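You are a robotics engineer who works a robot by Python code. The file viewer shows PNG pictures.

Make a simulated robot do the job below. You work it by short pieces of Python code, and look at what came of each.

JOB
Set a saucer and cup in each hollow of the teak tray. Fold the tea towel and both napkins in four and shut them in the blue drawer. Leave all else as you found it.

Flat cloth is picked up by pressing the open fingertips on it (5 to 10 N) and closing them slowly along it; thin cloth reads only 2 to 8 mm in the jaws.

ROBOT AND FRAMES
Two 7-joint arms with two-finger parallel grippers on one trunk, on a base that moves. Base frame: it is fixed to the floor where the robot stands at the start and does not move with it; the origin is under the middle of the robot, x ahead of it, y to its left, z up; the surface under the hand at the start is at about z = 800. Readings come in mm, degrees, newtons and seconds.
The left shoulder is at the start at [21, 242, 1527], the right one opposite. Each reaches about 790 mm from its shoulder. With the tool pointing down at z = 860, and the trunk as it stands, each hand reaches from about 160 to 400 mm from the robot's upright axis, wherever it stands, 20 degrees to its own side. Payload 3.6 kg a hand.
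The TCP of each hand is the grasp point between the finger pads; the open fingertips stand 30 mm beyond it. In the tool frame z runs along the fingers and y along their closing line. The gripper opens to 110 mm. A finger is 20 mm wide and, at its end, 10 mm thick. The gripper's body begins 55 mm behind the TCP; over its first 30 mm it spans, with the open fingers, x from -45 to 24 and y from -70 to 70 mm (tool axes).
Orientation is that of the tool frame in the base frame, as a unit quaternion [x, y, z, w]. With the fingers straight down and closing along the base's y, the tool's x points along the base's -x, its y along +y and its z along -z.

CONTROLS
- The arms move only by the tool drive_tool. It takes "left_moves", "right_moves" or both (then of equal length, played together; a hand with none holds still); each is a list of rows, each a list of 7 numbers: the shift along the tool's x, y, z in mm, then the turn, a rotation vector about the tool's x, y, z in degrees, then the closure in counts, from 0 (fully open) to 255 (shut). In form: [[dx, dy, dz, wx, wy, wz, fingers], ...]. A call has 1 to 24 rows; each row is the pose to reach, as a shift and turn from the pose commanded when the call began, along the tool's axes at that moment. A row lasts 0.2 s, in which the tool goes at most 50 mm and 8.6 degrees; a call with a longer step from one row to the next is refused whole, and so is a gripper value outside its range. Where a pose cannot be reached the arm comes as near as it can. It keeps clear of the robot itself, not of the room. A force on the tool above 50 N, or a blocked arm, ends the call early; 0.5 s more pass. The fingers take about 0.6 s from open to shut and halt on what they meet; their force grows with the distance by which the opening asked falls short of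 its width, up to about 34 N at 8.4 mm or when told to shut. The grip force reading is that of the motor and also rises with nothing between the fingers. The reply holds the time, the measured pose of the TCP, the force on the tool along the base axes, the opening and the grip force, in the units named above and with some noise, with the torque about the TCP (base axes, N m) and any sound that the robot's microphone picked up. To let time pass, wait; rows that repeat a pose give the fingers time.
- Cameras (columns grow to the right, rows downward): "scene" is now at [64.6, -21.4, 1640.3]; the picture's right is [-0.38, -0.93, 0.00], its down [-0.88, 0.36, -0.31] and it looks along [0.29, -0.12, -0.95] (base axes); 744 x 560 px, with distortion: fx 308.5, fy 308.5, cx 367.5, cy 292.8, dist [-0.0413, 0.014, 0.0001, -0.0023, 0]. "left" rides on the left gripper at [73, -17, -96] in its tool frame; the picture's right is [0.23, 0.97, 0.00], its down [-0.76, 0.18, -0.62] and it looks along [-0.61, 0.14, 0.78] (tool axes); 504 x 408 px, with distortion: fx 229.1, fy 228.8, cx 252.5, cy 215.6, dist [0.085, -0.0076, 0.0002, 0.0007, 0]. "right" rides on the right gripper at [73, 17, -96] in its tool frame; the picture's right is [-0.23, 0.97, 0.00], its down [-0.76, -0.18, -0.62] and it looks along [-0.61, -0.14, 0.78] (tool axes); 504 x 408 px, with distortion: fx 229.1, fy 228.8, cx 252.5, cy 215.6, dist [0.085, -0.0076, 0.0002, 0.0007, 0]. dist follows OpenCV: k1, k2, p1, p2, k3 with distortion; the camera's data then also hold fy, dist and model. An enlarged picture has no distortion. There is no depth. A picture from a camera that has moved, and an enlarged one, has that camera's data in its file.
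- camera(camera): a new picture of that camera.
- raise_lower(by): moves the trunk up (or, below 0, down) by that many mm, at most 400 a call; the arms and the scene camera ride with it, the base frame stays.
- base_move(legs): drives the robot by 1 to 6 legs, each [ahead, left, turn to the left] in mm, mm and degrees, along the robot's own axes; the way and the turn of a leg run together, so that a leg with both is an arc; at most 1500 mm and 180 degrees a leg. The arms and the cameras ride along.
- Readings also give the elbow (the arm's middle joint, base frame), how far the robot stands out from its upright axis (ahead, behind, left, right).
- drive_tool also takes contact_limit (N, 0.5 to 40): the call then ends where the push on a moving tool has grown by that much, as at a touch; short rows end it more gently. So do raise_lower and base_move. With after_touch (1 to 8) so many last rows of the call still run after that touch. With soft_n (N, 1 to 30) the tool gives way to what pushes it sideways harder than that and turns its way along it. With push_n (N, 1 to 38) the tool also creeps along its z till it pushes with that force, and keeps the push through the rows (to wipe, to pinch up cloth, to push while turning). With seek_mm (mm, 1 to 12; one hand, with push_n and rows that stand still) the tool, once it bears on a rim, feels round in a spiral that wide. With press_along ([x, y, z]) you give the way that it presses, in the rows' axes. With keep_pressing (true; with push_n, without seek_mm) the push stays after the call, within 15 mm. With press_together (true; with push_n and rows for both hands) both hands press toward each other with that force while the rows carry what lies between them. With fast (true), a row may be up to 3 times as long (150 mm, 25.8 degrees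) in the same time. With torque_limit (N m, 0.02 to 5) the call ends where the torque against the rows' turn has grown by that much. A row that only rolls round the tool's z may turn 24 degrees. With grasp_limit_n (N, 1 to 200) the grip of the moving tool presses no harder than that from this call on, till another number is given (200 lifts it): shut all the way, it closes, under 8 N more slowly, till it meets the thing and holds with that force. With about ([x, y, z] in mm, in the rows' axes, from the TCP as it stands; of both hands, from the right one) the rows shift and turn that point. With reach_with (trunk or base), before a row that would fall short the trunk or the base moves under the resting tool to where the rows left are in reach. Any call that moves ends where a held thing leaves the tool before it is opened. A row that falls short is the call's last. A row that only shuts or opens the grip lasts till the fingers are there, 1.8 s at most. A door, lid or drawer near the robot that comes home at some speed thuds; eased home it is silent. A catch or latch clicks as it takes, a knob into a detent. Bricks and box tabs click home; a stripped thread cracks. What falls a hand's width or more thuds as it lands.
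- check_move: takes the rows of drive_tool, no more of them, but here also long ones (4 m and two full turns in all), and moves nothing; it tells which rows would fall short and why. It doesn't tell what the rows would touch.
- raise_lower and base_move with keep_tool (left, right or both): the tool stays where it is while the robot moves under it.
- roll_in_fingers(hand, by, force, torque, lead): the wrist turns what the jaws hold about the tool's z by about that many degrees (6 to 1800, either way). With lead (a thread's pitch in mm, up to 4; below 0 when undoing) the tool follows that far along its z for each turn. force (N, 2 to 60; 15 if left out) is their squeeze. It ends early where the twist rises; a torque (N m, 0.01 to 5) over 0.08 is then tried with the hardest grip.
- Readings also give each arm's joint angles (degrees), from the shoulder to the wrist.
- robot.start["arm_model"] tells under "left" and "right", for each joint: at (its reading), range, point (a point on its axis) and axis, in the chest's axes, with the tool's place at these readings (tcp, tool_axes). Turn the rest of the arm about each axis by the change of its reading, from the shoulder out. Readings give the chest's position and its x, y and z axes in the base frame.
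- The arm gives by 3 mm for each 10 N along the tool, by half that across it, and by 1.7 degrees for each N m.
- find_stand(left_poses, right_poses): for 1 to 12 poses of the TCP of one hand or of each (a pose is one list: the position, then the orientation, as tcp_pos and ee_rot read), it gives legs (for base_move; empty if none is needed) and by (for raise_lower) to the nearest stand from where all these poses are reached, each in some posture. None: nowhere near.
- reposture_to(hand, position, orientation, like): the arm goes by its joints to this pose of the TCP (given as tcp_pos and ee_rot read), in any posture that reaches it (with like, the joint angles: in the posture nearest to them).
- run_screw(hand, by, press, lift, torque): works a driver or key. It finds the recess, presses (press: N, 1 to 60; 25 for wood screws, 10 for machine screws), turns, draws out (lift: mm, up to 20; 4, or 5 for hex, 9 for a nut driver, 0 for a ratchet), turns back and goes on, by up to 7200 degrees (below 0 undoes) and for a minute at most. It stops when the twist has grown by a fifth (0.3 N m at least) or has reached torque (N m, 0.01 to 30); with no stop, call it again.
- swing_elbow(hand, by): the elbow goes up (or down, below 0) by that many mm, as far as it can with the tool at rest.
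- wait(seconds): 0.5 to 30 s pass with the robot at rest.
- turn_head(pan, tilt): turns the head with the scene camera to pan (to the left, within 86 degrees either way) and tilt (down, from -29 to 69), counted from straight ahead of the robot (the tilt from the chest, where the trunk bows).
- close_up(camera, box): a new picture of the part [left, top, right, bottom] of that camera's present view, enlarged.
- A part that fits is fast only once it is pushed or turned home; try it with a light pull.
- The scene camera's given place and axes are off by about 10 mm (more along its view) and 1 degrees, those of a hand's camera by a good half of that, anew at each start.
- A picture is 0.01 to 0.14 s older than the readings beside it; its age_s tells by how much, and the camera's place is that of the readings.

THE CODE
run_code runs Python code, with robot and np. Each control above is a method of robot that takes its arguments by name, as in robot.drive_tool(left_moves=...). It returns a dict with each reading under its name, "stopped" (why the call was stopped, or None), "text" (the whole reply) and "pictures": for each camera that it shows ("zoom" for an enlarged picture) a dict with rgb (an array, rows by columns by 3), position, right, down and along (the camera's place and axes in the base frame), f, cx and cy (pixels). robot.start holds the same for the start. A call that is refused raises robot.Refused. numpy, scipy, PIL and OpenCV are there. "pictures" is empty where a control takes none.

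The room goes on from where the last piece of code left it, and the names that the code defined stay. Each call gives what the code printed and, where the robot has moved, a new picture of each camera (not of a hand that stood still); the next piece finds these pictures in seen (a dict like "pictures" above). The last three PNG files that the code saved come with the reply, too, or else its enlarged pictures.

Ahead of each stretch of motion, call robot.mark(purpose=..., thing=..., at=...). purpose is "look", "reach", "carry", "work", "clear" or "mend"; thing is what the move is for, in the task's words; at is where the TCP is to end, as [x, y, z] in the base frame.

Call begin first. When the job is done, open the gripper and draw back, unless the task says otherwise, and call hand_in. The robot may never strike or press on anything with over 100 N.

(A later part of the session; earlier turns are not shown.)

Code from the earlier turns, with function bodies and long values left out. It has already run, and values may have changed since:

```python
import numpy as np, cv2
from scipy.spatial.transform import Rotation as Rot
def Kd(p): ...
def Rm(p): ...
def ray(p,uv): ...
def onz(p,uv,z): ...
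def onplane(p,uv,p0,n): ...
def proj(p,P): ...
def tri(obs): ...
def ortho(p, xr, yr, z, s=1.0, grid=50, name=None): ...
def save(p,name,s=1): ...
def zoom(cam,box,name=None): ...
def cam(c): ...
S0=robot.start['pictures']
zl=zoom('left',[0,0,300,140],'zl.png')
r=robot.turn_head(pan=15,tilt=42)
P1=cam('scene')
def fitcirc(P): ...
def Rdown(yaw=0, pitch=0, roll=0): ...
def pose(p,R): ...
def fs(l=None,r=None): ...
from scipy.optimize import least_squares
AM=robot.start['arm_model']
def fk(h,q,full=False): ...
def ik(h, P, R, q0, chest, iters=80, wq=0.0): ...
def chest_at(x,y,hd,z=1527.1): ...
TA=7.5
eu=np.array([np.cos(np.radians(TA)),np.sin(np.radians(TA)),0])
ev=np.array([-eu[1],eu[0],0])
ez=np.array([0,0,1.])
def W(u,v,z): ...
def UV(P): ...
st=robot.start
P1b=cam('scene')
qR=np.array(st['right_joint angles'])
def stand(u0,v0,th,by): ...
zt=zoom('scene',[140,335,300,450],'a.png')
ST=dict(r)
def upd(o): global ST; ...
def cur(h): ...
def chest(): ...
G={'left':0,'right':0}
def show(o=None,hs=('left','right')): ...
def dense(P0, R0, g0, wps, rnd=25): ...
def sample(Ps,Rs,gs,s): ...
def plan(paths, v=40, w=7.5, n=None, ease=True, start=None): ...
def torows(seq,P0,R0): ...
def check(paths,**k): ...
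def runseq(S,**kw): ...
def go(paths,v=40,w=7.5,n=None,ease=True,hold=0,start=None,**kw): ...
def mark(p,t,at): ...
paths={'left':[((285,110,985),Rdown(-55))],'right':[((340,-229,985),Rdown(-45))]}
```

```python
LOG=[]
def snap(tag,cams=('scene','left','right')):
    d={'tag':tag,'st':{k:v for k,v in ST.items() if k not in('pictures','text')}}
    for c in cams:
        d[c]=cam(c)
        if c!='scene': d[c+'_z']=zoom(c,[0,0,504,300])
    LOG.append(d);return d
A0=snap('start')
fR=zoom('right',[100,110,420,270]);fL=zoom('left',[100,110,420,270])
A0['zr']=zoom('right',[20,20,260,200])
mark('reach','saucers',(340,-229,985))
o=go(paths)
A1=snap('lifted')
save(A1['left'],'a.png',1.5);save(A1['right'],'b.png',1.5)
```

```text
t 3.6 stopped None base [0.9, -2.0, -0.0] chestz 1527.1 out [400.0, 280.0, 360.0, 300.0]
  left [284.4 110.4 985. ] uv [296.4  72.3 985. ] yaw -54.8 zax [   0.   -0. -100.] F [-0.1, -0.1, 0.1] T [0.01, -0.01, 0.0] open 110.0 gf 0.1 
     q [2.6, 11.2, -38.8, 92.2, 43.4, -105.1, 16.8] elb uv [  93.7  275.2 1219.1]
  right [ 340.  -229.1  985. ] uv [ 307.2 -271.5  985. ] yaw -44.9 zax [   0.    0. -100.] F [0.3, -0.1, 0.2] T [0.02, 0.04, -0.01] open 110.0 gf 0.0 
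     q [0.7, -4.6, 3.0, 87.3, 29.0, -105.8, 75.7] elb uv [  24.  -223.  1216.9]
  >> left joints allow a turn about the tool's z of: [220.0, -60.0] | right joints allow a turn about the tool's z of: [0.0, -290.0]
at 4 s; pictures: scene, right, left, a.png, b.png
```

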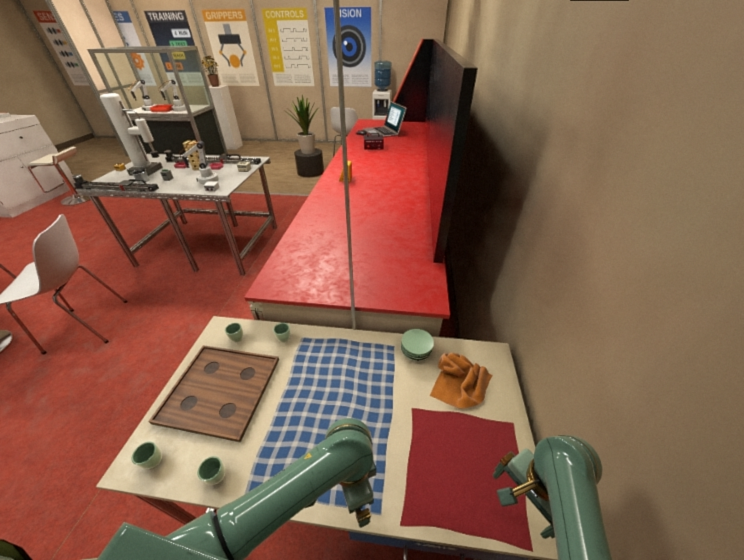

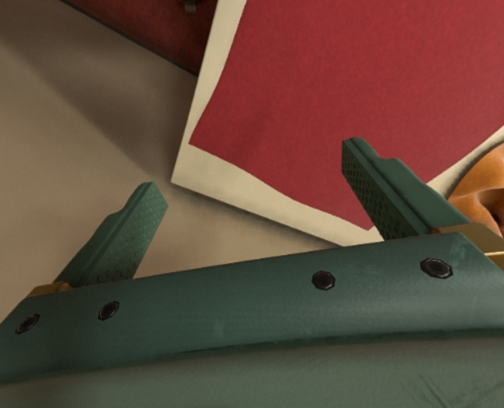

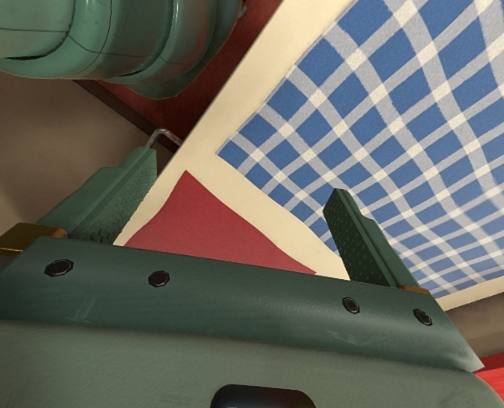

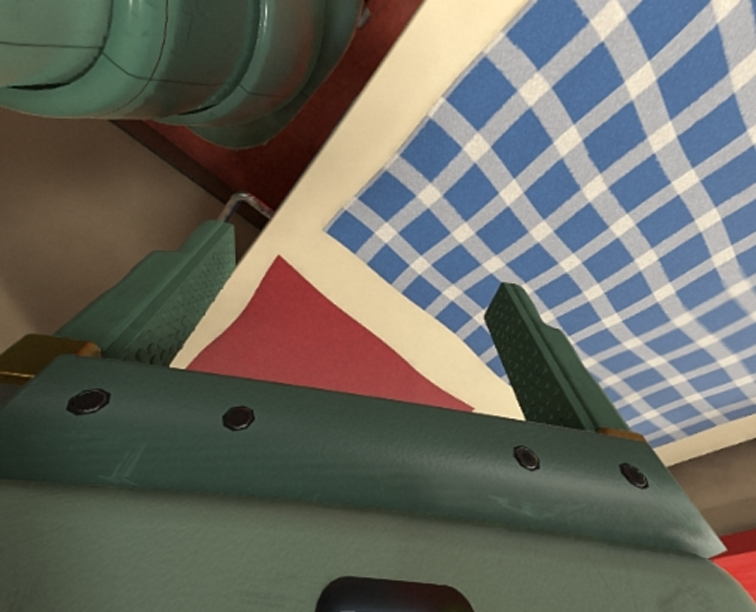

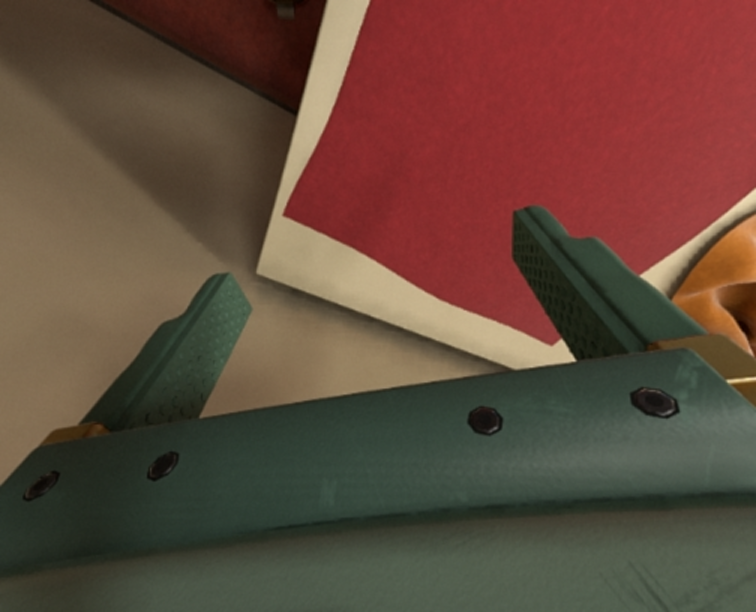

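```python
pl=A1['left'];pr=A1['right']
for uv in [(0,72),(30,77),(75,80),(105,80),(130,82),(150,84),(160,99),(185,90)]:
    print(uv,[onz(pl,uv,z)[:2] for z in (900,800,700,600,400,250)])
print('wall L',UV(onz(pl,[(75,82),(110,110),(148,138)],0)))
print('wall R',UV(onz(pr,[(62,0),(130,42),(197,76)],0)))
print('table corner',UV(onz(pr,(171,182),800)),UV(onz(S0['right'],(46,122),800)))
print(tri([(pr,(171,182)),(S0['right'],(46,122))]))
print(tri([(pr,(189,144)),(S0['right'],(129,103))]))
print(tri([(pl,(185.5,170)),(zl,(286,182))]))
print(tri([(pl,(216,154)),(zl,(369,220))]))
zoom('left',[0,0,280,200],'a.png');
```

```text
(0, 72) [array([143.8,  21.6]), array([ 96.9, -54.8]), array([  50. , -131.1]), array([   3.1, -207.4]), array([ -90.7, -360.1]), array([-161.1, -474.6])]
(30, 77) [array([155.8,  32.4]), array([115.6, -37.9]), array([  75.3, -108.3]), array([  35. , -178.6]), array([ -45.5, -319.2]), array([-105.9, -424.7])]
(75, 80) [array([173.8,  52.2]), array([143.5,  -7.2]), array([113.2, -66.6]), array([  83. , -125.9]), array([  22.4, -244.6]), array([ -23. , -333.7])]
(105, 80) [array([185.8,  66.9]), array([162.2,  15.7]), array([138.5, -35.5]), array([114.9, -86.7]), array([  67.7, -189.1]), array([  32.2, -265.9])]
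(130, 82) [array([196.6,  78.2]), array([179. ,  33.3]), array([161.3, -11.5]), array([143.7, -56.4]), array([ 108.4, -146.2]), array([  81.9, -213.6])]
(150, 84) [array([205.6,  87.3]), array([192.9,  47.4]), array([180.3,   7.5]), array([167.6, -32.4]), array([ 142.3, -112.1]), array([ 123.3, -172. ])]
(160, 99) [array([214.9,  84.6]), array([207.4,  43.2]), array([199.9,   1.8]), array([192.4, -39.6]), array([ 177.4, -122.4]), array([ 166.2, -184.4])]
(185, 90) [array([222.8, 102.2]), array([219.6,  70.7]), array([216.5,  39.1]), array([213.4,   7.5]), array([207.1, -55.7]), array([ 202.5, -103.1])]
wall L [[-159.  -472.4    0. ]
 [ -26.8 -486.     0. ]
 [ 141.  -493.     0. ]]
wall R [[-302.4 -422.8    0. ]
 [-101.4 -435.9    0. ]
 [ 141.3 -430.3    0. ]]
table corner [ 241.9 -399.   800. ] [ 240.8 -404.1  800. ]
(array([ 291.1, -356.7,  812.4]), [1.6580991114675192, 1.6580991114674888])
(array([ 291.7, -301.9,  801.9]), [2.4783291096139326, 2.478329109613985])
(array([277.1,   0.5, 809.9]), [1.1894291504059622, 1.1894291504060672])
(array([288.4,  45.3, 807.1]), [0.7666662915554088, 0.7666662915554311])
at 4 s; pictures: a.png
```

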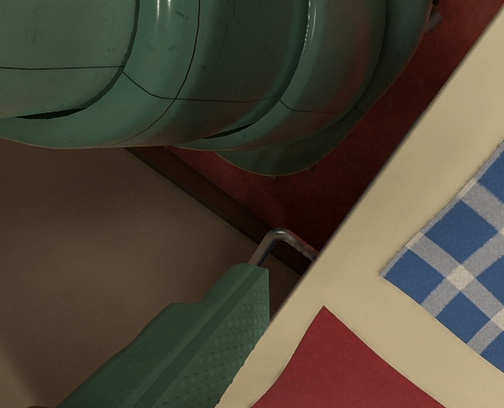

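```python
def leg_to(u0,v0,th):
    x,y,hd=ST['robot x, y, heading'];p=W(u0,v0,0)
    d=Rot.from_euler('z',-hd,degrees=True).apply([p[0]-x,p[1]-y,0])[:2]
    a=np.radians(TA+th-hd)
    if abs(a)>1e-3:
        V=np.array([[np.sin(a),-(1-np.cos(a))],[1-np.cos(a),np.sin(a)]])/a;d=np.linalg.solve(V,d)
    return [float(d[0]),float(d[1]),float(np.degrees(a))]
def base_to(u0,v0,th,**kw):
    o=upd(robot.base_move(legs=[leg_to(u0,v0,th)],**kw));show(o);x,y,hd=o['robot x, y, heading'];print('base uv',UV([x,y,0]),'th',hd-TA);return o
mark('reach','saucers',(740,30,930))
o=base_to(40,50,55)
B0=cam('scene');save(B0,'a.png')
```

```text
t 7.6 stopped None base [32.8, 59.1, 63.3] chestz 1527.1 out [400.0, 320.0, 350.0, 300.0]
  left [ 62.4 361.8 984.7] uv [109.1 350.6 984.7] yaw 8.6 zax [   0.   -0. -100.] F [0.1, -0.1, -0.1] T [0.02, 0.01, 0.0] open 110.0 gf 0.1 
     q [2.5, 11.2, -38.7, 92.2, 43.4, -105.1, 16.9] elb uv [-163.4  259.6 1219. ]
  right [390.3 258.6 985.1] uv [420.7 205.4 985.1] yaw 18.4 zax [   0.    0. -100.] F [-0.2, 0.0, 0.1] T [0.01, -0.03, -0.01] open 110.0 gf 0.0 
     q [0.6, 0.2, -2.5, 87.4, 34.0, -106.3, 81.0] elb uv [ 269.2  -39.5 1215.9]
base uv [40.2 54.3  0. ] th 55.8
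at 8 s; pictures: scene, right, left, a.png
```

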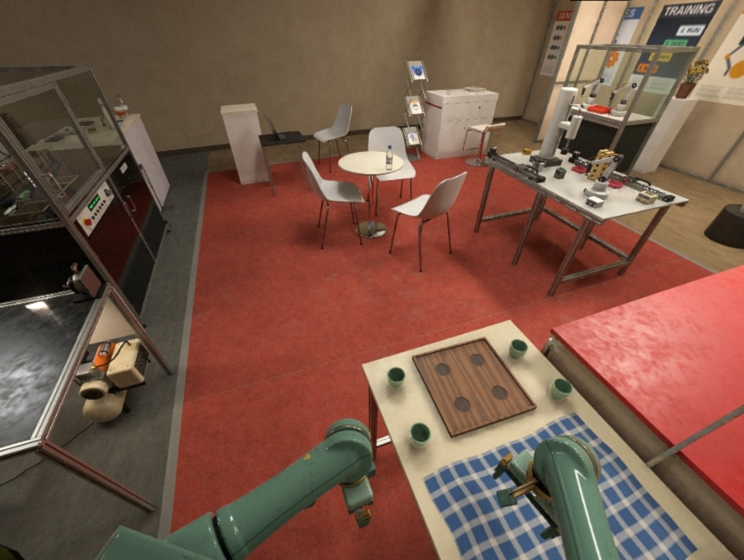

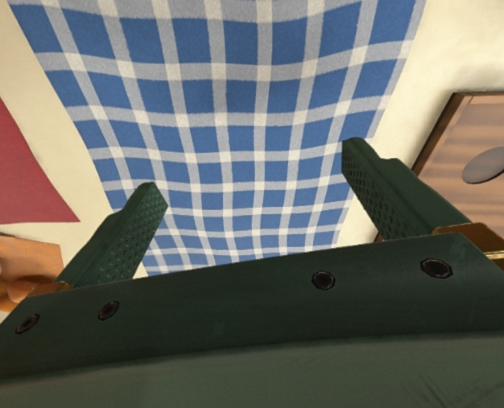

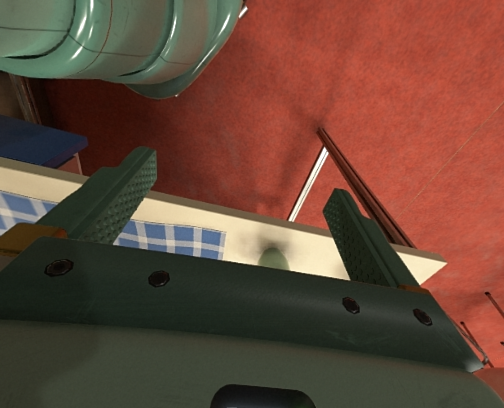

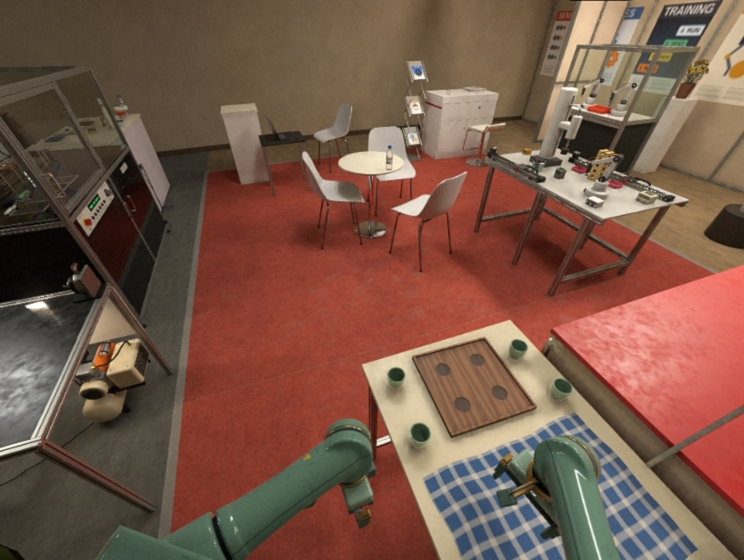

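```python
print('bench leg',UV(onz(B0,(152,510),0)),UV(onz(B0,(170,373),0)),'top',[UV(onz(B0,(45,440),z)) for z in (750,900)])
A2=snap('turned')
A2['tray']=zoom('scene',[350,310,590,460],'a.png')
A2['drw']=zoom('left',[0,60,200,220],'b.png')
o=upd(robot.raise_lower(by=-300,keep_tool='both'));show(o)
```

```text
bench leg [-740.6  823.9    0. ] [-745.1 1607.1    0. ] top [array([-706.7,  824.7,  750. ]), array([-580.1,  716.4,  900. ])]
t 8.9 stopped None base [32.7, 59.0, 63.3] chestz 1485.4 out [400.0, 320.0, 350.0, 300.0]
  left [ 62.4 361.3 985.1] uv [109.  350.1 985.1] yaw 8.4 zax [   0.    0. -100.] F [-0.1, -0.2, 0.0] T [0.02, -0.01, 0.0] open 110.0 gf 0.0 
     q [1.0, 10.3, -35.6, 101.3, 48.3, -117.5, 21.6] elb uv [-164.4  252.5 1176. ]
  right [389.9 258.1 985.2] uv [420.3 205.  985.2] yaw 18.4 zax [   0.    0. -100.] F [-0.2, 0.4, -0.1] T [-0.06, -0.02, -0.01] open 110.0 gf 0.0 
     q [0.0, -2.9, 0.5, 96.6, 37.1, -118.2, 83.9] elb uv [ 254.7  -33.6 1174. ]
  >> right hand out of reach, approached as far as the arm can: row 1
at 9 s; pictures: scene, a.png, b.png
```

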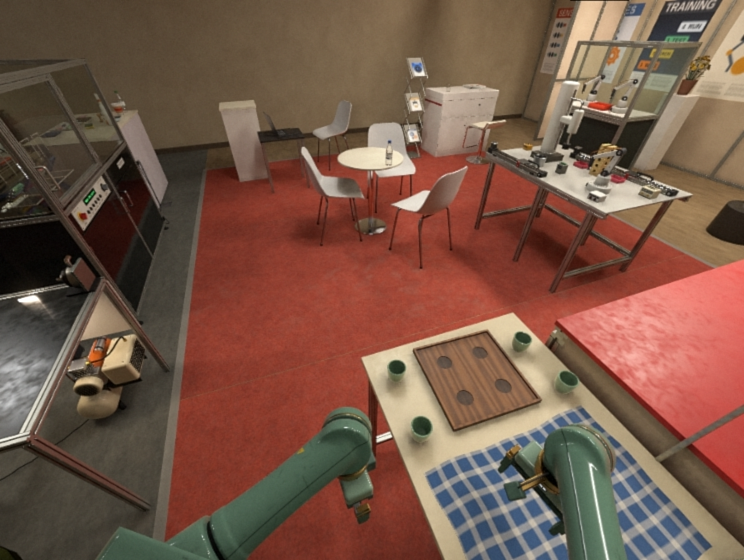

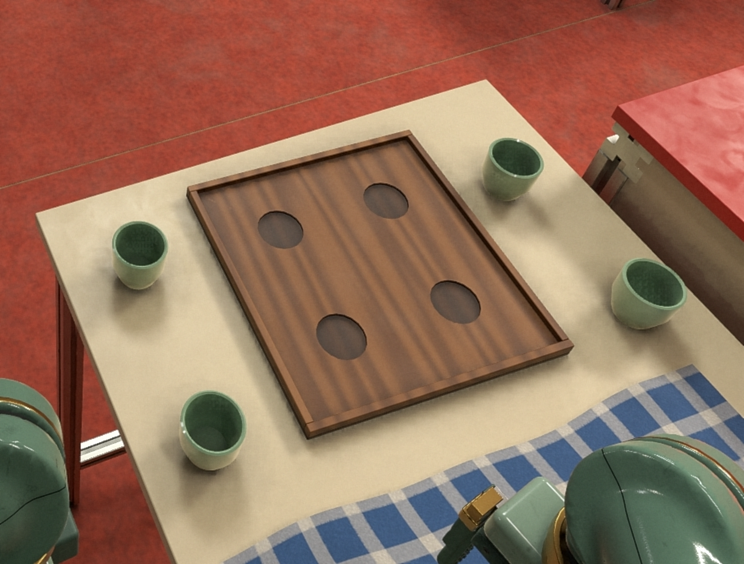

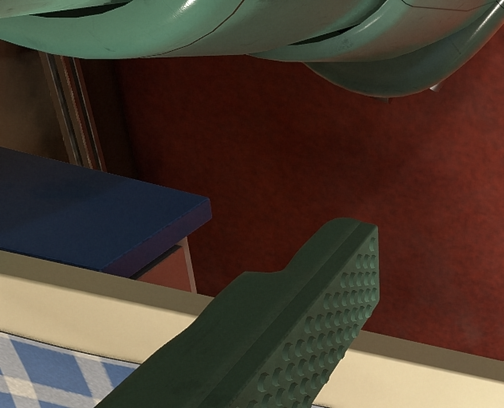

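```python
dz=ST['chest position'][2]-1227
paths={'right':[(W(765,-71,935+dz),Rdown(TA+10))]}
t=check(paths)
q,e,pts=ik('right',W(765,-71,935+dz),Rdown(TA+10),ST['right_joint angles'],chest(),200);print(q,e)
if 'every row' in t:
    mark('reach','saucers',W(765,-71,935))
    o=go(paths)
    o=upd(robot.turn_head(pan=-35,tilt=35))
```

```text
14 rows: every row is in reach
[  22.3   41.9   39.2   70.8   79.4 -152.3   62.6] 0.009740943636334778
t 12.3 stopped None base [32.7, 59.1, 63.3] chestz 1482.5 out [360.0, 320.0, 340.0, 730.0]
  right [ 767.9   29.  1193.6] uv [ 765.1  -71.5 1193.6] yaw 17.4 zax [  -0.    0. -100.] F [-0.2, 0.1, -0.1] T [-0.01, -0.03, -0.01] open 110.0 gf 0.1 
     q [36.9, 31.3, 54.6, 70.8, 50.1, -154.1, 45.2] elb uv [ 495.3  -30.9 1288. ]
  >> right joints allow a turn about the tool's z of: [190.0, -230.0]
at 14 s; pictures: scene, right
```

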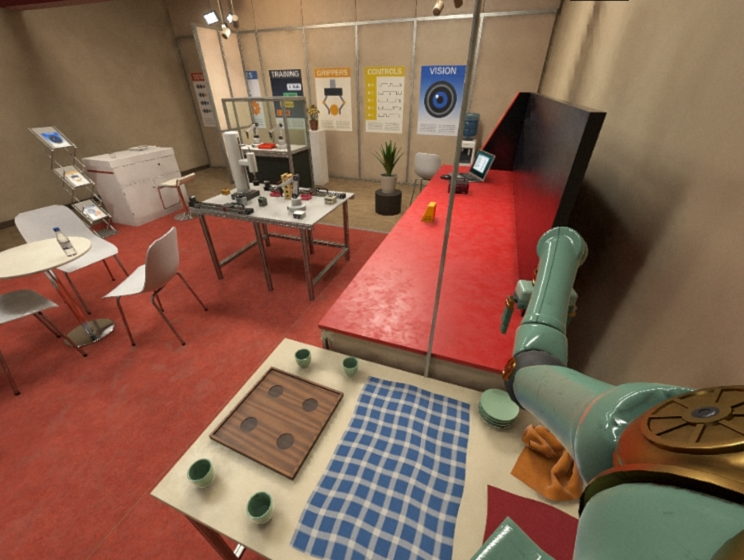

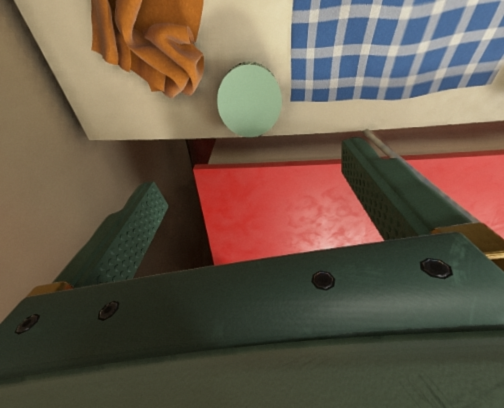

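```python
A3=snap('high',('scene','right'))
A3['sau']=zoom('right',[195,55,305,145]);A3['nap']=zoom('right',[70,0,230,130],'a.png')
A3['ssau']=zoom('scene',[460,375,560,450])
o=upd(robot.raise_lower(by=-255));show(o)
A4=snap('above',('scene','right'))
A4['sau']=zoom('right',[120,60,400,286],'b.png')
```

```text
t 17.6 stopped None base [32.7, 59.0, 63.3] chestz 1227.8 out [370.0, 320.0, 320.0, 730.0]
  left [ 62.9 360.7 730.8] uv [109.4 349.4 730.8] yaw 8.5 zax [   0.    0. -100.] F [0.0, -0.3, -0.3] T [0.04, 0.0, 0.0] open 110.0 gf 0.1 
     q [-2.9, 5.6, -30.1, 108.2, 40.9, -119.8, 16.7] elb uv [-153.8  227.   914. ]
  right [768.   28.9 939.3] uv [765.2 -71.6 939.3] yaw 17.4 zax [   0.    0. -100.] F [-0.1, 0.0, -0.3] T [-0.01, 0.0, -0.01] open 110.0 gf 0.1 
     q [57.5, 23.1, 74.9, 78.3, 6.7, -138.8, 9.9] elb uv [ 519.8   64.7 1057.9]
at 18 s; pictures: scene, right, left, a.png, b.png
```

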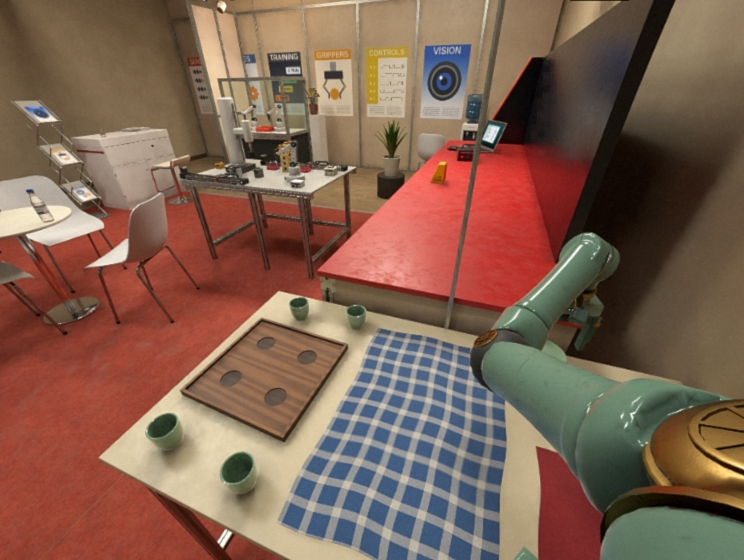

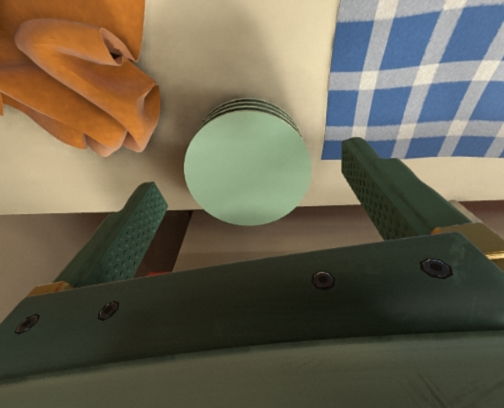

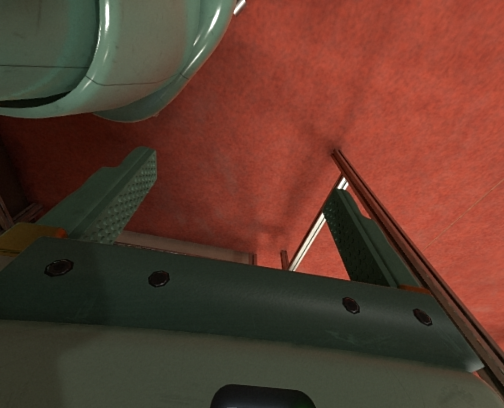

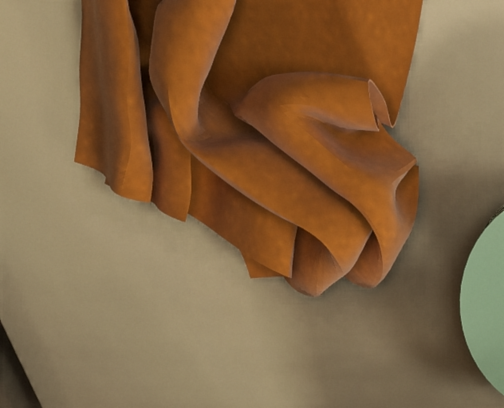

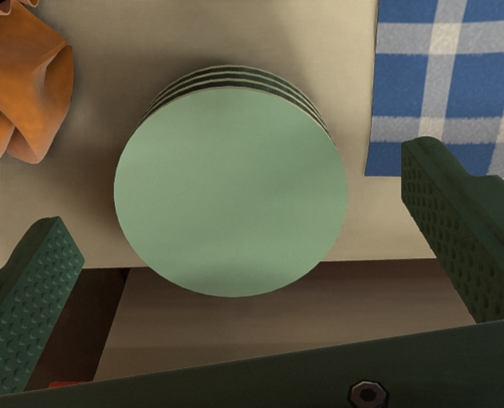

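```python
from scipy.ndimage import map_coordinates, gaussian_filter
def edgefit(p,c,R,z,band=4,ang=None,feat=None,sign=0,it=3,n=120):
    im=p['rgb'].astype(float)
    f=gaussian_filter(feat(im) if feat else im.mean(2),0.7)
    c=np.array(c[:2],float)
    a=np.radians(np.linspace(0,360,n,endpoint=False) if ang is None else ang)
    for k in range(it):
        rs=R+np.linspace(-band,band,81);pts=[];st_=[]
        for t in a:
            P=np.c_[c[0]+rs*np.cos(t),c[1]+rs*np.sin(t),np.full(81,z)]
            uv=proj(p,P)
            if np.isnan(uv).any() or uv.min()<1 or uv[:,0].max()>f.shape[1]-2 or uv[:,1].max()>f.shape[0]-2: continue
            s=map_coordinates(f,[uv[:,1],uv[:,0]],order=3,prefilter=False);g=np.gradient(s)
            g=np.abs(g) if sign==0 else g*sign
            i=np.argmax(g[2:-2])+2
            pts.append(P[i]);st_.append(g[i])
        pts=np.array(pts);keep=np.ones(len(pts),bool)
        for _ in range(4):
            c2,R2,m=fitcirc(pts[keep]);e=np.abs(np.linalg.norm(pts[:,:2]-c2,axis=1)-R2);keep=e<max(0.15,np.percentile(e,75)*1.2)
        c,R=c2,R2;band=max(1.5,band*0.6)
    return c,R,float(np.std(np.linalg.norm(pts[keep,:2]-c,axis=1))),proj(p,pts[keep])
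gf=lambda im:(im[...,1]-im[...,0])*2+im[...,1]*0.3
c0,R0,_=fitcirc(onz(A4['sau'],[(114,190),(347,195),(230,296),(230,87)],855));print(c0,R0)
c,R,s,e4=edgefit(A4['sau'],c0,R0,855,feat=gf,sign=-1);print(c,R,s)
c,R,s,e3=edgefit(A3['sau'],c0,R0,855,band=10,feat=gf,sign=-1,it=4);print(c,R,s)
for z in (850,855,860,865,870):
    a=fitcirc(onz(A4['sau'],e4,z));b=fitcirc(onz(A3['sau'],e3,z));print(z,a[0],'%.2f %.2f'%a[1:],b[0],'%.2f %.2f'%b[1:])
f1=zoom('right',[110,165,190,230]);f2=zoom('right',[325,125,405,190])
save(np.hstack([f1['rgb'],f2['rgb']]),'a.png',1.5)
def toolcam(p,h,st_=None):
    st_=st_ or ST
    P=np.array(st_[h+'_tcp_pos']);R=Rot.from_quat(st_[h+'_ee_rot']).as_matrix()
    q=dict(p);q['position']=R.T@(np.array(p['position'])-P)
    for k in ('right','down','along'): q[k]=R.T@np.array(p[k])
    return q
for f_ in (f1,f2):
    t_=toolcam(f_,'right');print(t_['position'],[proj(t_,[x,y,30])*1.5+(0 if f_ is f1 else np.array([756,0])) for y in ((-55,) if f_ is f1 else (55,)) for x in (10,-10)])
```

```text
[793.9  26.7] 55.06568715995183
[794.2  26.7] 55.318130737310334 0.10510726144615855
[792.6  27. ] 55.187451929344476 0.05671286984864926
850 [797.   26.8] 56.87 0.25 [793.7  27.1] 55.82 0.12
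855 [794.2  26.7] 55.33 0.24 [792.6  27. ] 55.19 0.11
860 [791.4  26.6] 53.80 0.24 [791.5  27. ] 54.55 0.11
865 [788.6  26.5] 52.26 0.23 [790.3  26.9] 53.92 0.11
870 [785.8  26.4] 50.72 0.22 [789.2  26.9] 53.28 0.11
[ 73.   16.9 -95.7] [array([501.2, 216.3]), array([626.4, 445.2])]
[ 73.   16.9 -95.7] [array([947.7, 232.1]), array([944.2, 517. ])]
at 18 s; pictures: a.png
```

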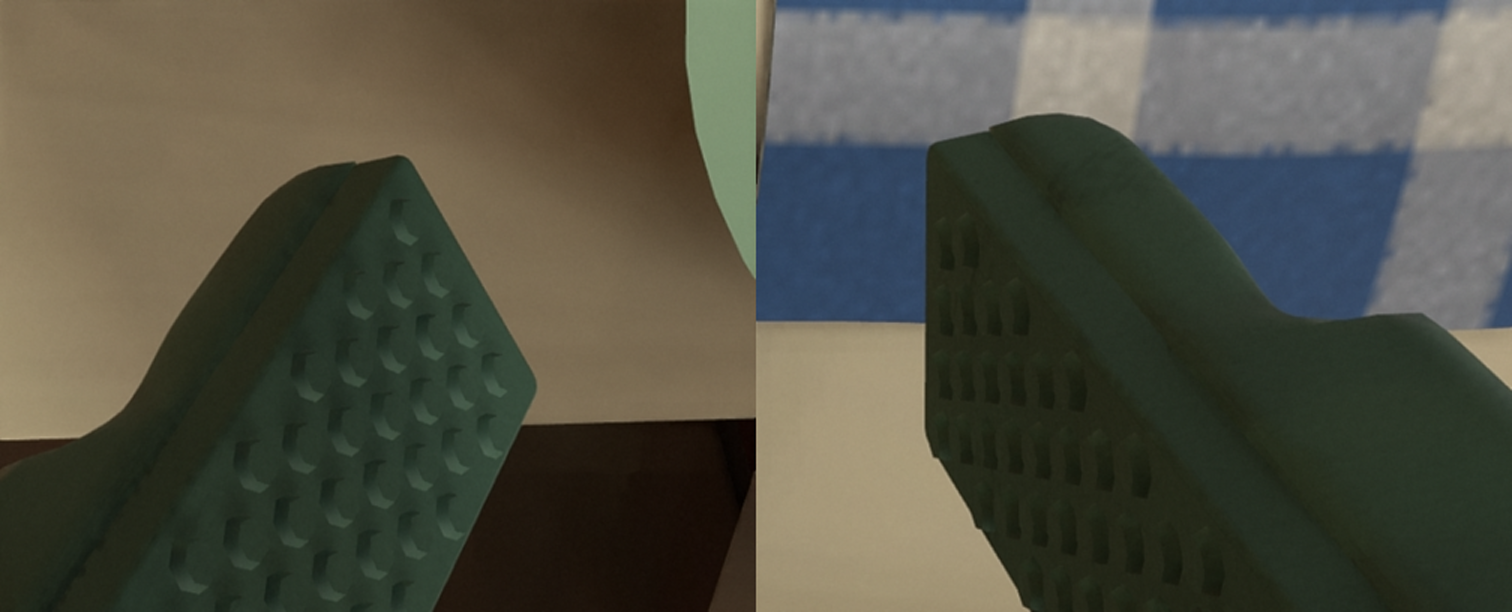

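```python
def bright(im,g=0.55,mx=130):
    return (np.clip(im.astype(float)/mx,0,1)**g*255).astype(np.uint8)
f1=zoom('right',[85,170,195,270]);f2=zoom('right',[325,130,435,240])
def ticks(im,step=50):
    im=np.ascontiguousarray(im.copy())
    for x in range(0,im.shape[1],step):
        cv2.line(im,(x,0),(x,6),(255,255,0),1);cv2.putText(im,str(x),(x+1,16),0,0.33,(255,255,0),1)
    for y in range(0,im.shape[0],step):
        cv2.line(im,(0,y),(6,y),(255,255,0),1);cv2.putText(im,str(y),(7,y+4),0,0.33,(255,255,0),1)
    return im
up=lambda im,s:cv2.resize(np.ascontiguousarray(im),None,fx=s,fy=s,interpolation=cv2.INTER_CUBIC)
save(ticks(up(bright(f1['rgb']),2),100),'a.png');save(ticks(up(bright(f2['rgb'],mx=90),2),100),'b.png')
print(f1['rgb'].shape,f2['rgb'].shape,f1['f'],f2['f'])
```

```text
(408, 504, 3) (408, 504, 3) 942.3 863.7
at 18 s; pictures: a.png, b.png
```

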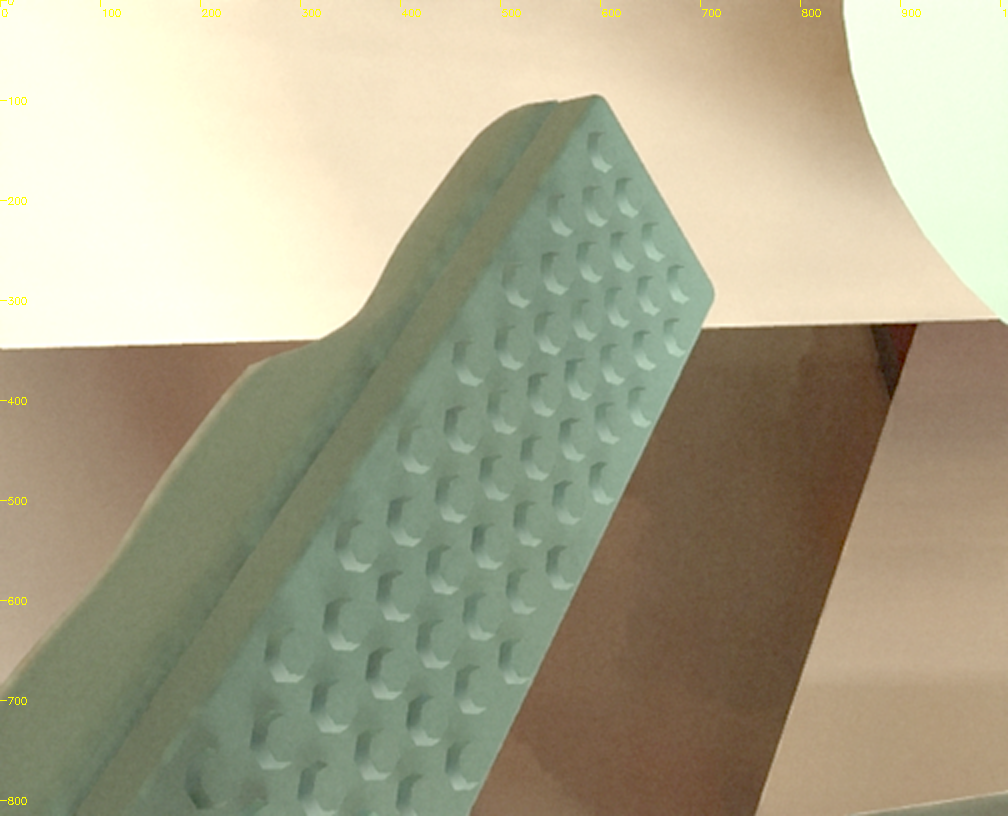

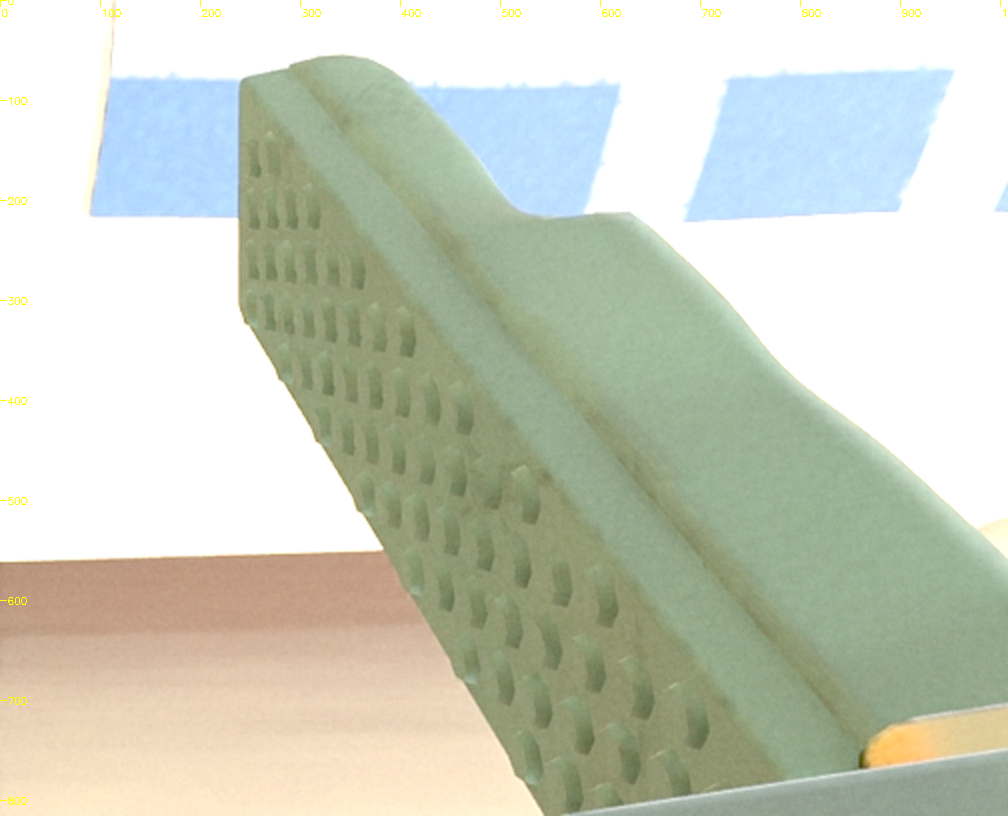

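```python
NOM={h:toolcam(LOG[0][h],h,LOG[0]['st']) for h in ('left','right')}
CAL={'left':np.zeros(6),'right':np.zeros(6)}
def corr(p,h,c=None):
    # c: shift (mm) and turn (deg) in the camera's own axes
    c=CAL[h] if c is None else c
    R=Rm(p);q=dict(p);q['position']=np.array(p['position'])+R.T@c[:3]
    R2=Rot.from_rotvec(np.radians(c[3:6])).as_matrix().T@R
    q['right'],q['down'],q['along']=R2;return q
def ptool(p,h):
    q=dict(p)
    for k in ('position','right','down','along'): q[k]=NOM[h][k]
    return q
u2=lambda a:(np.array(a,float)+0.5)/2-0.5
FO={'right':[(f1,-1,u2((601,92)),u2((717,295)),u2([(700,328),(620,500),(545,660),(470,815)]),u2([(505,250),(400,410),(275,600),(165,760)])),
    (f2,1,u2((239,76)),u2((238,312)),u2([(385,550),(490,720),(548,815)]),u2([(370,243),(540,462),(660,620),(785,778)]))]}
def fres(h,c,w,s=55.4):
    r=[]
    for p,sg,n_,f_,fe,ne in FO[h]:
        t=corr(ptool(p,h),h,c)
        r+=list((onplane(t,n_,[0,sg*s,0],[0,1,0])-[w,0,30])[[0,2]]*[3,2])
        r+=list((onplane(t,f_,[0,sg*s,0],[0,1,0])-[-w,0,30])[[0,2]]*[3,2])
        r+=list((onplane(t,fe,[0,sg*s,0],[0,1,0])[:,0]+w)*2)
        r+=list((onplane(t,ne,[0,sg*s,0],[0,1,0])[:,0]-w)*1.2)
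    return r
def res(x):
    c=x[:6];w=x[6];cx,cy,cz,R=x[7:11];d=x[11:14]
    r=fres('right',c,w)
    for p,e,off in ((A4['sau'],e4,np.zeros(3)),(A3['sau'],e3,d)):
        q=corr(p,'right',c);q['position']=q['position']+off
        P=onz(q,e[::3],cz);r+=list((np.linalg.norm(P[:,:2]-[cx,cy],axis=1)-R)/0.3)
    r+=list(d/1.0)+list(c[:3]/5)+list(c[3:]/0.6)
    return r
so=least_squares(res,np.r_[np.zeros(6),10,793,27,856,55,0,0,0])
np.set_printoptions(precision=2)
print(so.x,so.cost);print(np.array(fres('right',so.x[:6],so.x[6])))
print(np.sqrt(np.diag(np.linalg.inv(so.jac.T@so.jac))))
```

```text
[  3.91   2.58   5.57  -0.32  -0.06  -0.04   9.68 799.89  30.83 853.88  55.08  -0.1   -0.13  -0.02] 3.7154192107721267
[ 0.22 -0.01  0.05 -0.01  0.29 -0.06 -0.22 -0.02 -0.4  -0.25 -0.09  0.29  0.34  0.2  -0.22 -0.23  0.06  0.17  0.09  0.07 -0.14 -0.43 -0.35]
[0.5  0.36 0.23 0.14 0.18 0.12 0.12 0.55 0.21 0.86 0.24 0.61 0.54 1.  ]
at 18 s; pictures: none, as the robot has not moved
```

```python
CAL['right']=so.x[:6].copy()
def fwd(yaw): return np.array([np.cos(np.radians(yaw)),np.sin(np.radians(yaw)),0])
def lft(yaw): return fwd(yaw+90)
SC=np.array([799.9,30.8,853.9]);ys=17.5
tgt=SC-fwd(ys)*32+ez*(30-8.0)
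paths={'right':[(tgt+ez*25,Rdown(ys)),(tgt,)]}
t=check(paths,v=[25,14])
if 'every row' in t:
    mark('reach','saucer',tgt)
    o=go(paths,v=[25,14])
    p=zoom('right',[100,80,420,280],'a.png')
    pc=corr(p,'right')
    def rimfit(pc,c,z,R=55.08,ang=None,band=3):
        c,R2,s,e=edgefit(pc,c,R,z,band=band,ang=ang,feat=gf,sign=-1)
        # height from the known radius
        zc=pc['position'][2];z2=zc-(zc-z)*R/R2
        c2=fitcirc(onz(pc,e,z2))[0]
        return np.r_[c2,z2],s,e
    C,s,e=rimfit(pc,SC,SC[2],ang=ys+np.r_[np.arange(45,80,3),np.arange(135,225,3),np.arange(280,320,3)])
    P,R=cur('right');print(C,s,'in tool',R.T@(C-P))
    im=p['rgb'].copy()
    for q_ in e: cv2.circle(im,(int(round(q_[0])),int(round(q_[1]))),1,(255,0,0),-1)
    save(im,'a.png',2)
```

```text
5 rows: every row is in reach
t 19.1 stopped None base [32.7, 59.1, 63.3] chestz 1227.7 out [360.0, 320.0, 320.0, 730.0]
  right [769.   21.5 875.3] uv [765.23 -79.06 875.3 ] yaw 17.4 zax [  -0.   -0. -100.] F [0.0, 0.0, 0.1] T [0.0, 0.0, 0.0] open 110.0 gf 0.0 
     q [48.8, 23.3, 76.4, 72.3, 9.0, -128.3, 8.0] elb uv [ 504.48   39.59 1027.  ]
  >> right joints allow a turn about the tool's z of: [200.0, -220.0]
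[800.68  30.79 854.03] 0.09473700841879881 in tool [-33.06  -0.56  21.19]
at 19 s; pictures: scene, right, a.png
```

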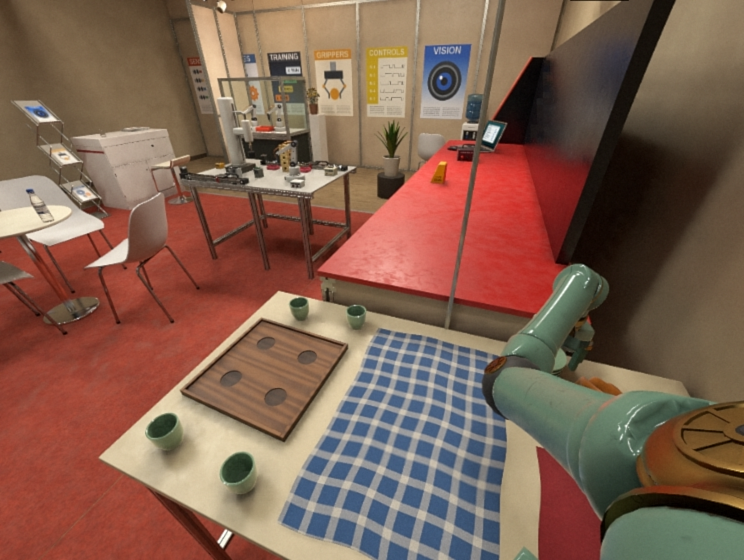

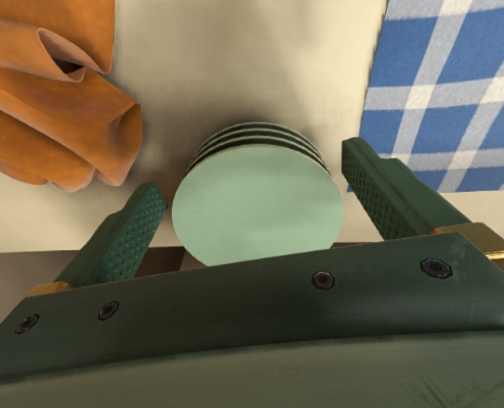

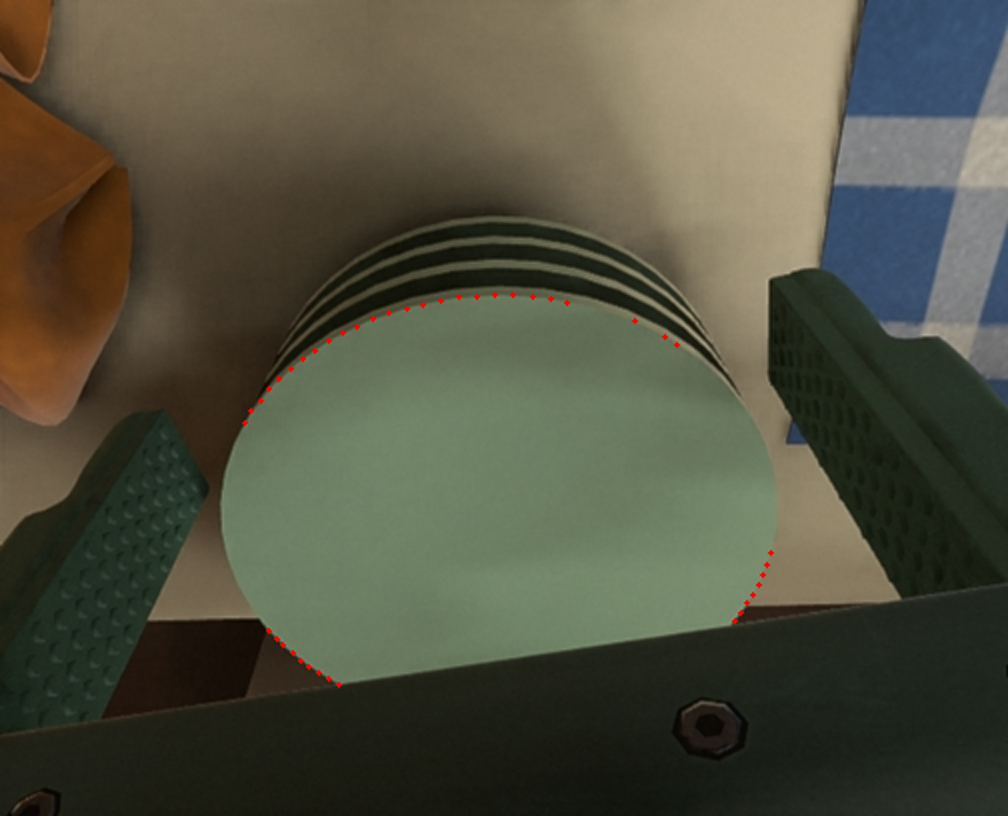

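```python
def rows(h,rw,**kw):
    o=upd(robot.drive_tool(**{h+'_moves':[[float(x) for x in r_[:6]]+[int(r_[6])] for r_ in rw]},**kw));G[h]=rw[-1][6];show(o,(h,));return o
mark('reach','saucer',SC-fwd(ys)*14+ez*22)
o=rows('right',[[-7,-0.5,-0.3,0,0,0,0],[-13,-0.5,-0.3,0,0,0,0],[-17,-0.5,-0.3,0,0,0,0],[-19.5,-0.5,-0.3,0,0,0,0]])
def saucer_in_tool(C0,yaw,name='a.png',ang=None):
    p=zoom('right',[100,80,420,280]);pc=corr(p,'right')
    C,s,e=rimfit(pc,C0,C0[2],ang=yaw+(np.r_[np.arange(54,80,2),np.arange(120,240,3),np.arange(280,310,2)] if ang is None else ang),band=2.5)
    P,R=cur('right');print(C,'%.2f'%s,'in tool',R.T@(C-P))
    im=up(p['rgb'],2)
    for q_ in e: cv2.circle(im,(int(round(q_[0]*2+.5)),int(round(q_[1]*2+.5))),1,(255,0,0),-1)
    save(im,name);return C
C=saucer_in_tool(C,ys)
```

```text
t 20.3 stopped None base [32.7, 59.0, 63.3] chestz 1227.6 out [370.0, 320.0, 320.0, 750.0]
  right [788.4  26.4 874.9] uv [785.1  -76.73 874.9 ] yaw 17.4 zax [  -0.   -0. -100.] F [-0.2, 0.0, -0.5] T [0.0, -0.02, -0.01] open 110.0 gf 0.0 
     q [49.6, 26.9, 74.3, 65.0, 8.4, -125.0, 9.4] elb uv [ 516.07   27.98 1037.1 ]
  >> right joints allow a turn about the tool's z of: [190.0, -220.0]
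[800.44  30.72 854.14] 0.08 in tool [-12.83   0.56  20.73]
at 20 s; pictures: scene, right, a.png
```

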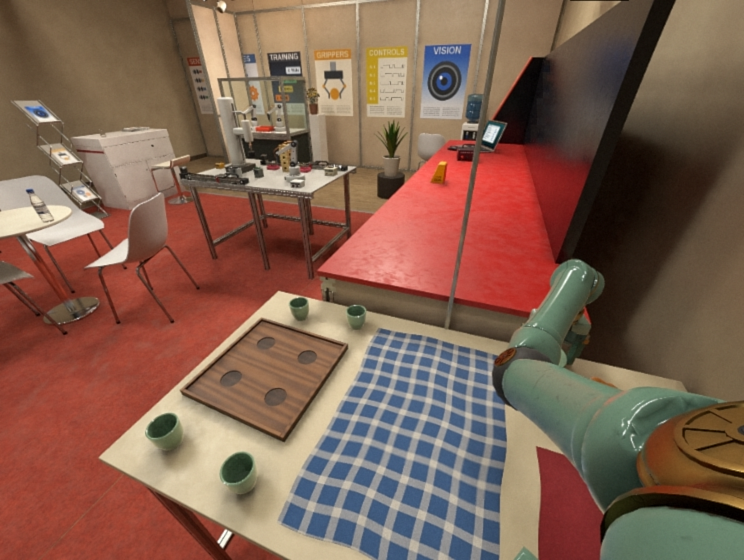

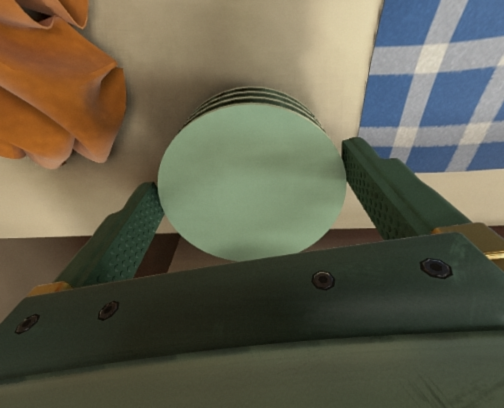

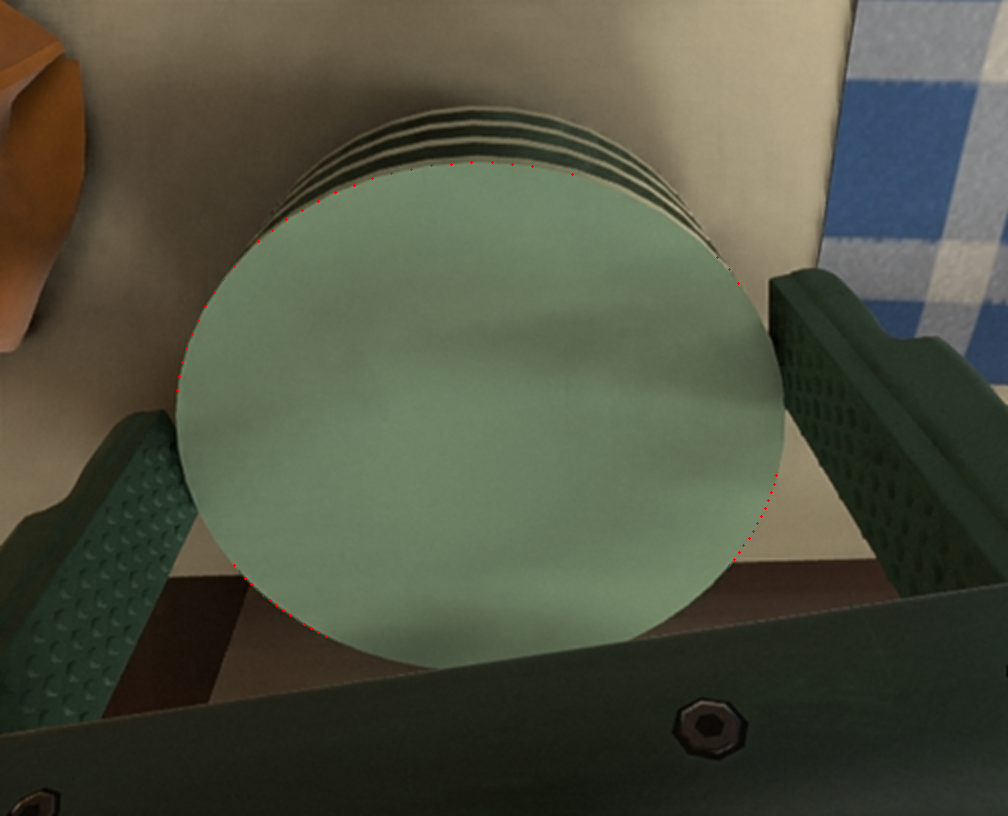

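```python
o=rows('right',[[-3,0.5,-0.5,0,0,0,0],[-5,0.5,-0.6,0,0,0,0]])
C=saucer_in_tool(C,ys,'a.png')
o=rows('right',[[0,0,0,0,0,0,255]],grasp_limit_n=15)
C=saucer_in_tool(C,ys,'b.png')
```

```text
t 20.9 stopped None base [32.7, 59.0, 63.3] chestz 1227.6 out [380.0, 320.0, 320.0, 750.0]
  right [792.4  28.9 876.1] uv [789.39 -74.78 876.1 ] yaw 17.4 zax [  -0.   -0. -100.] F [-0.2, -0.2, -0.2] T [0.02, -0.02, -0.01] open 110.0 gf 0.1 
     q [50.1, 27.6, 73.8, 63.4, 8.1, -124.4, 9.7] elb uv [ 518.91   26.6  1040.2 ]
  >> right joints allow a turn about the tool's z of: [190.0, -220.0]
[800.7   30.7  854.36] 0.07 in tool [-8.51 -0.73 21.72]
t 21.5 stopped None base [32.7, 59.0, 63.3] chestz 1227.7 out [380.0, 320.0, 320.0, 750.0]
  right [792.6  29.  876.1] uv [789.6 -74.7 876.1] yaw 17.4 zax [  -0.   -0. -100.] F [-0.8, -0.4, 1.3] T [-0.02, -0.01, -0.01] open 107.1 gf 13.0 
     q [50.1, 27.7, 73.7, 63.2, 8.1, -124.3, 9.8] elb uv [ 519.76   25.37 1040.8 ]
  >> right joints allow a turn about the tool's z of: [190.0, -220.0]
[800.85  30.58 854.33] 0.07 in tool [-8.4  -0.92 21.75]
at 22 s; pictures: scene, right, a.png, b.png
```

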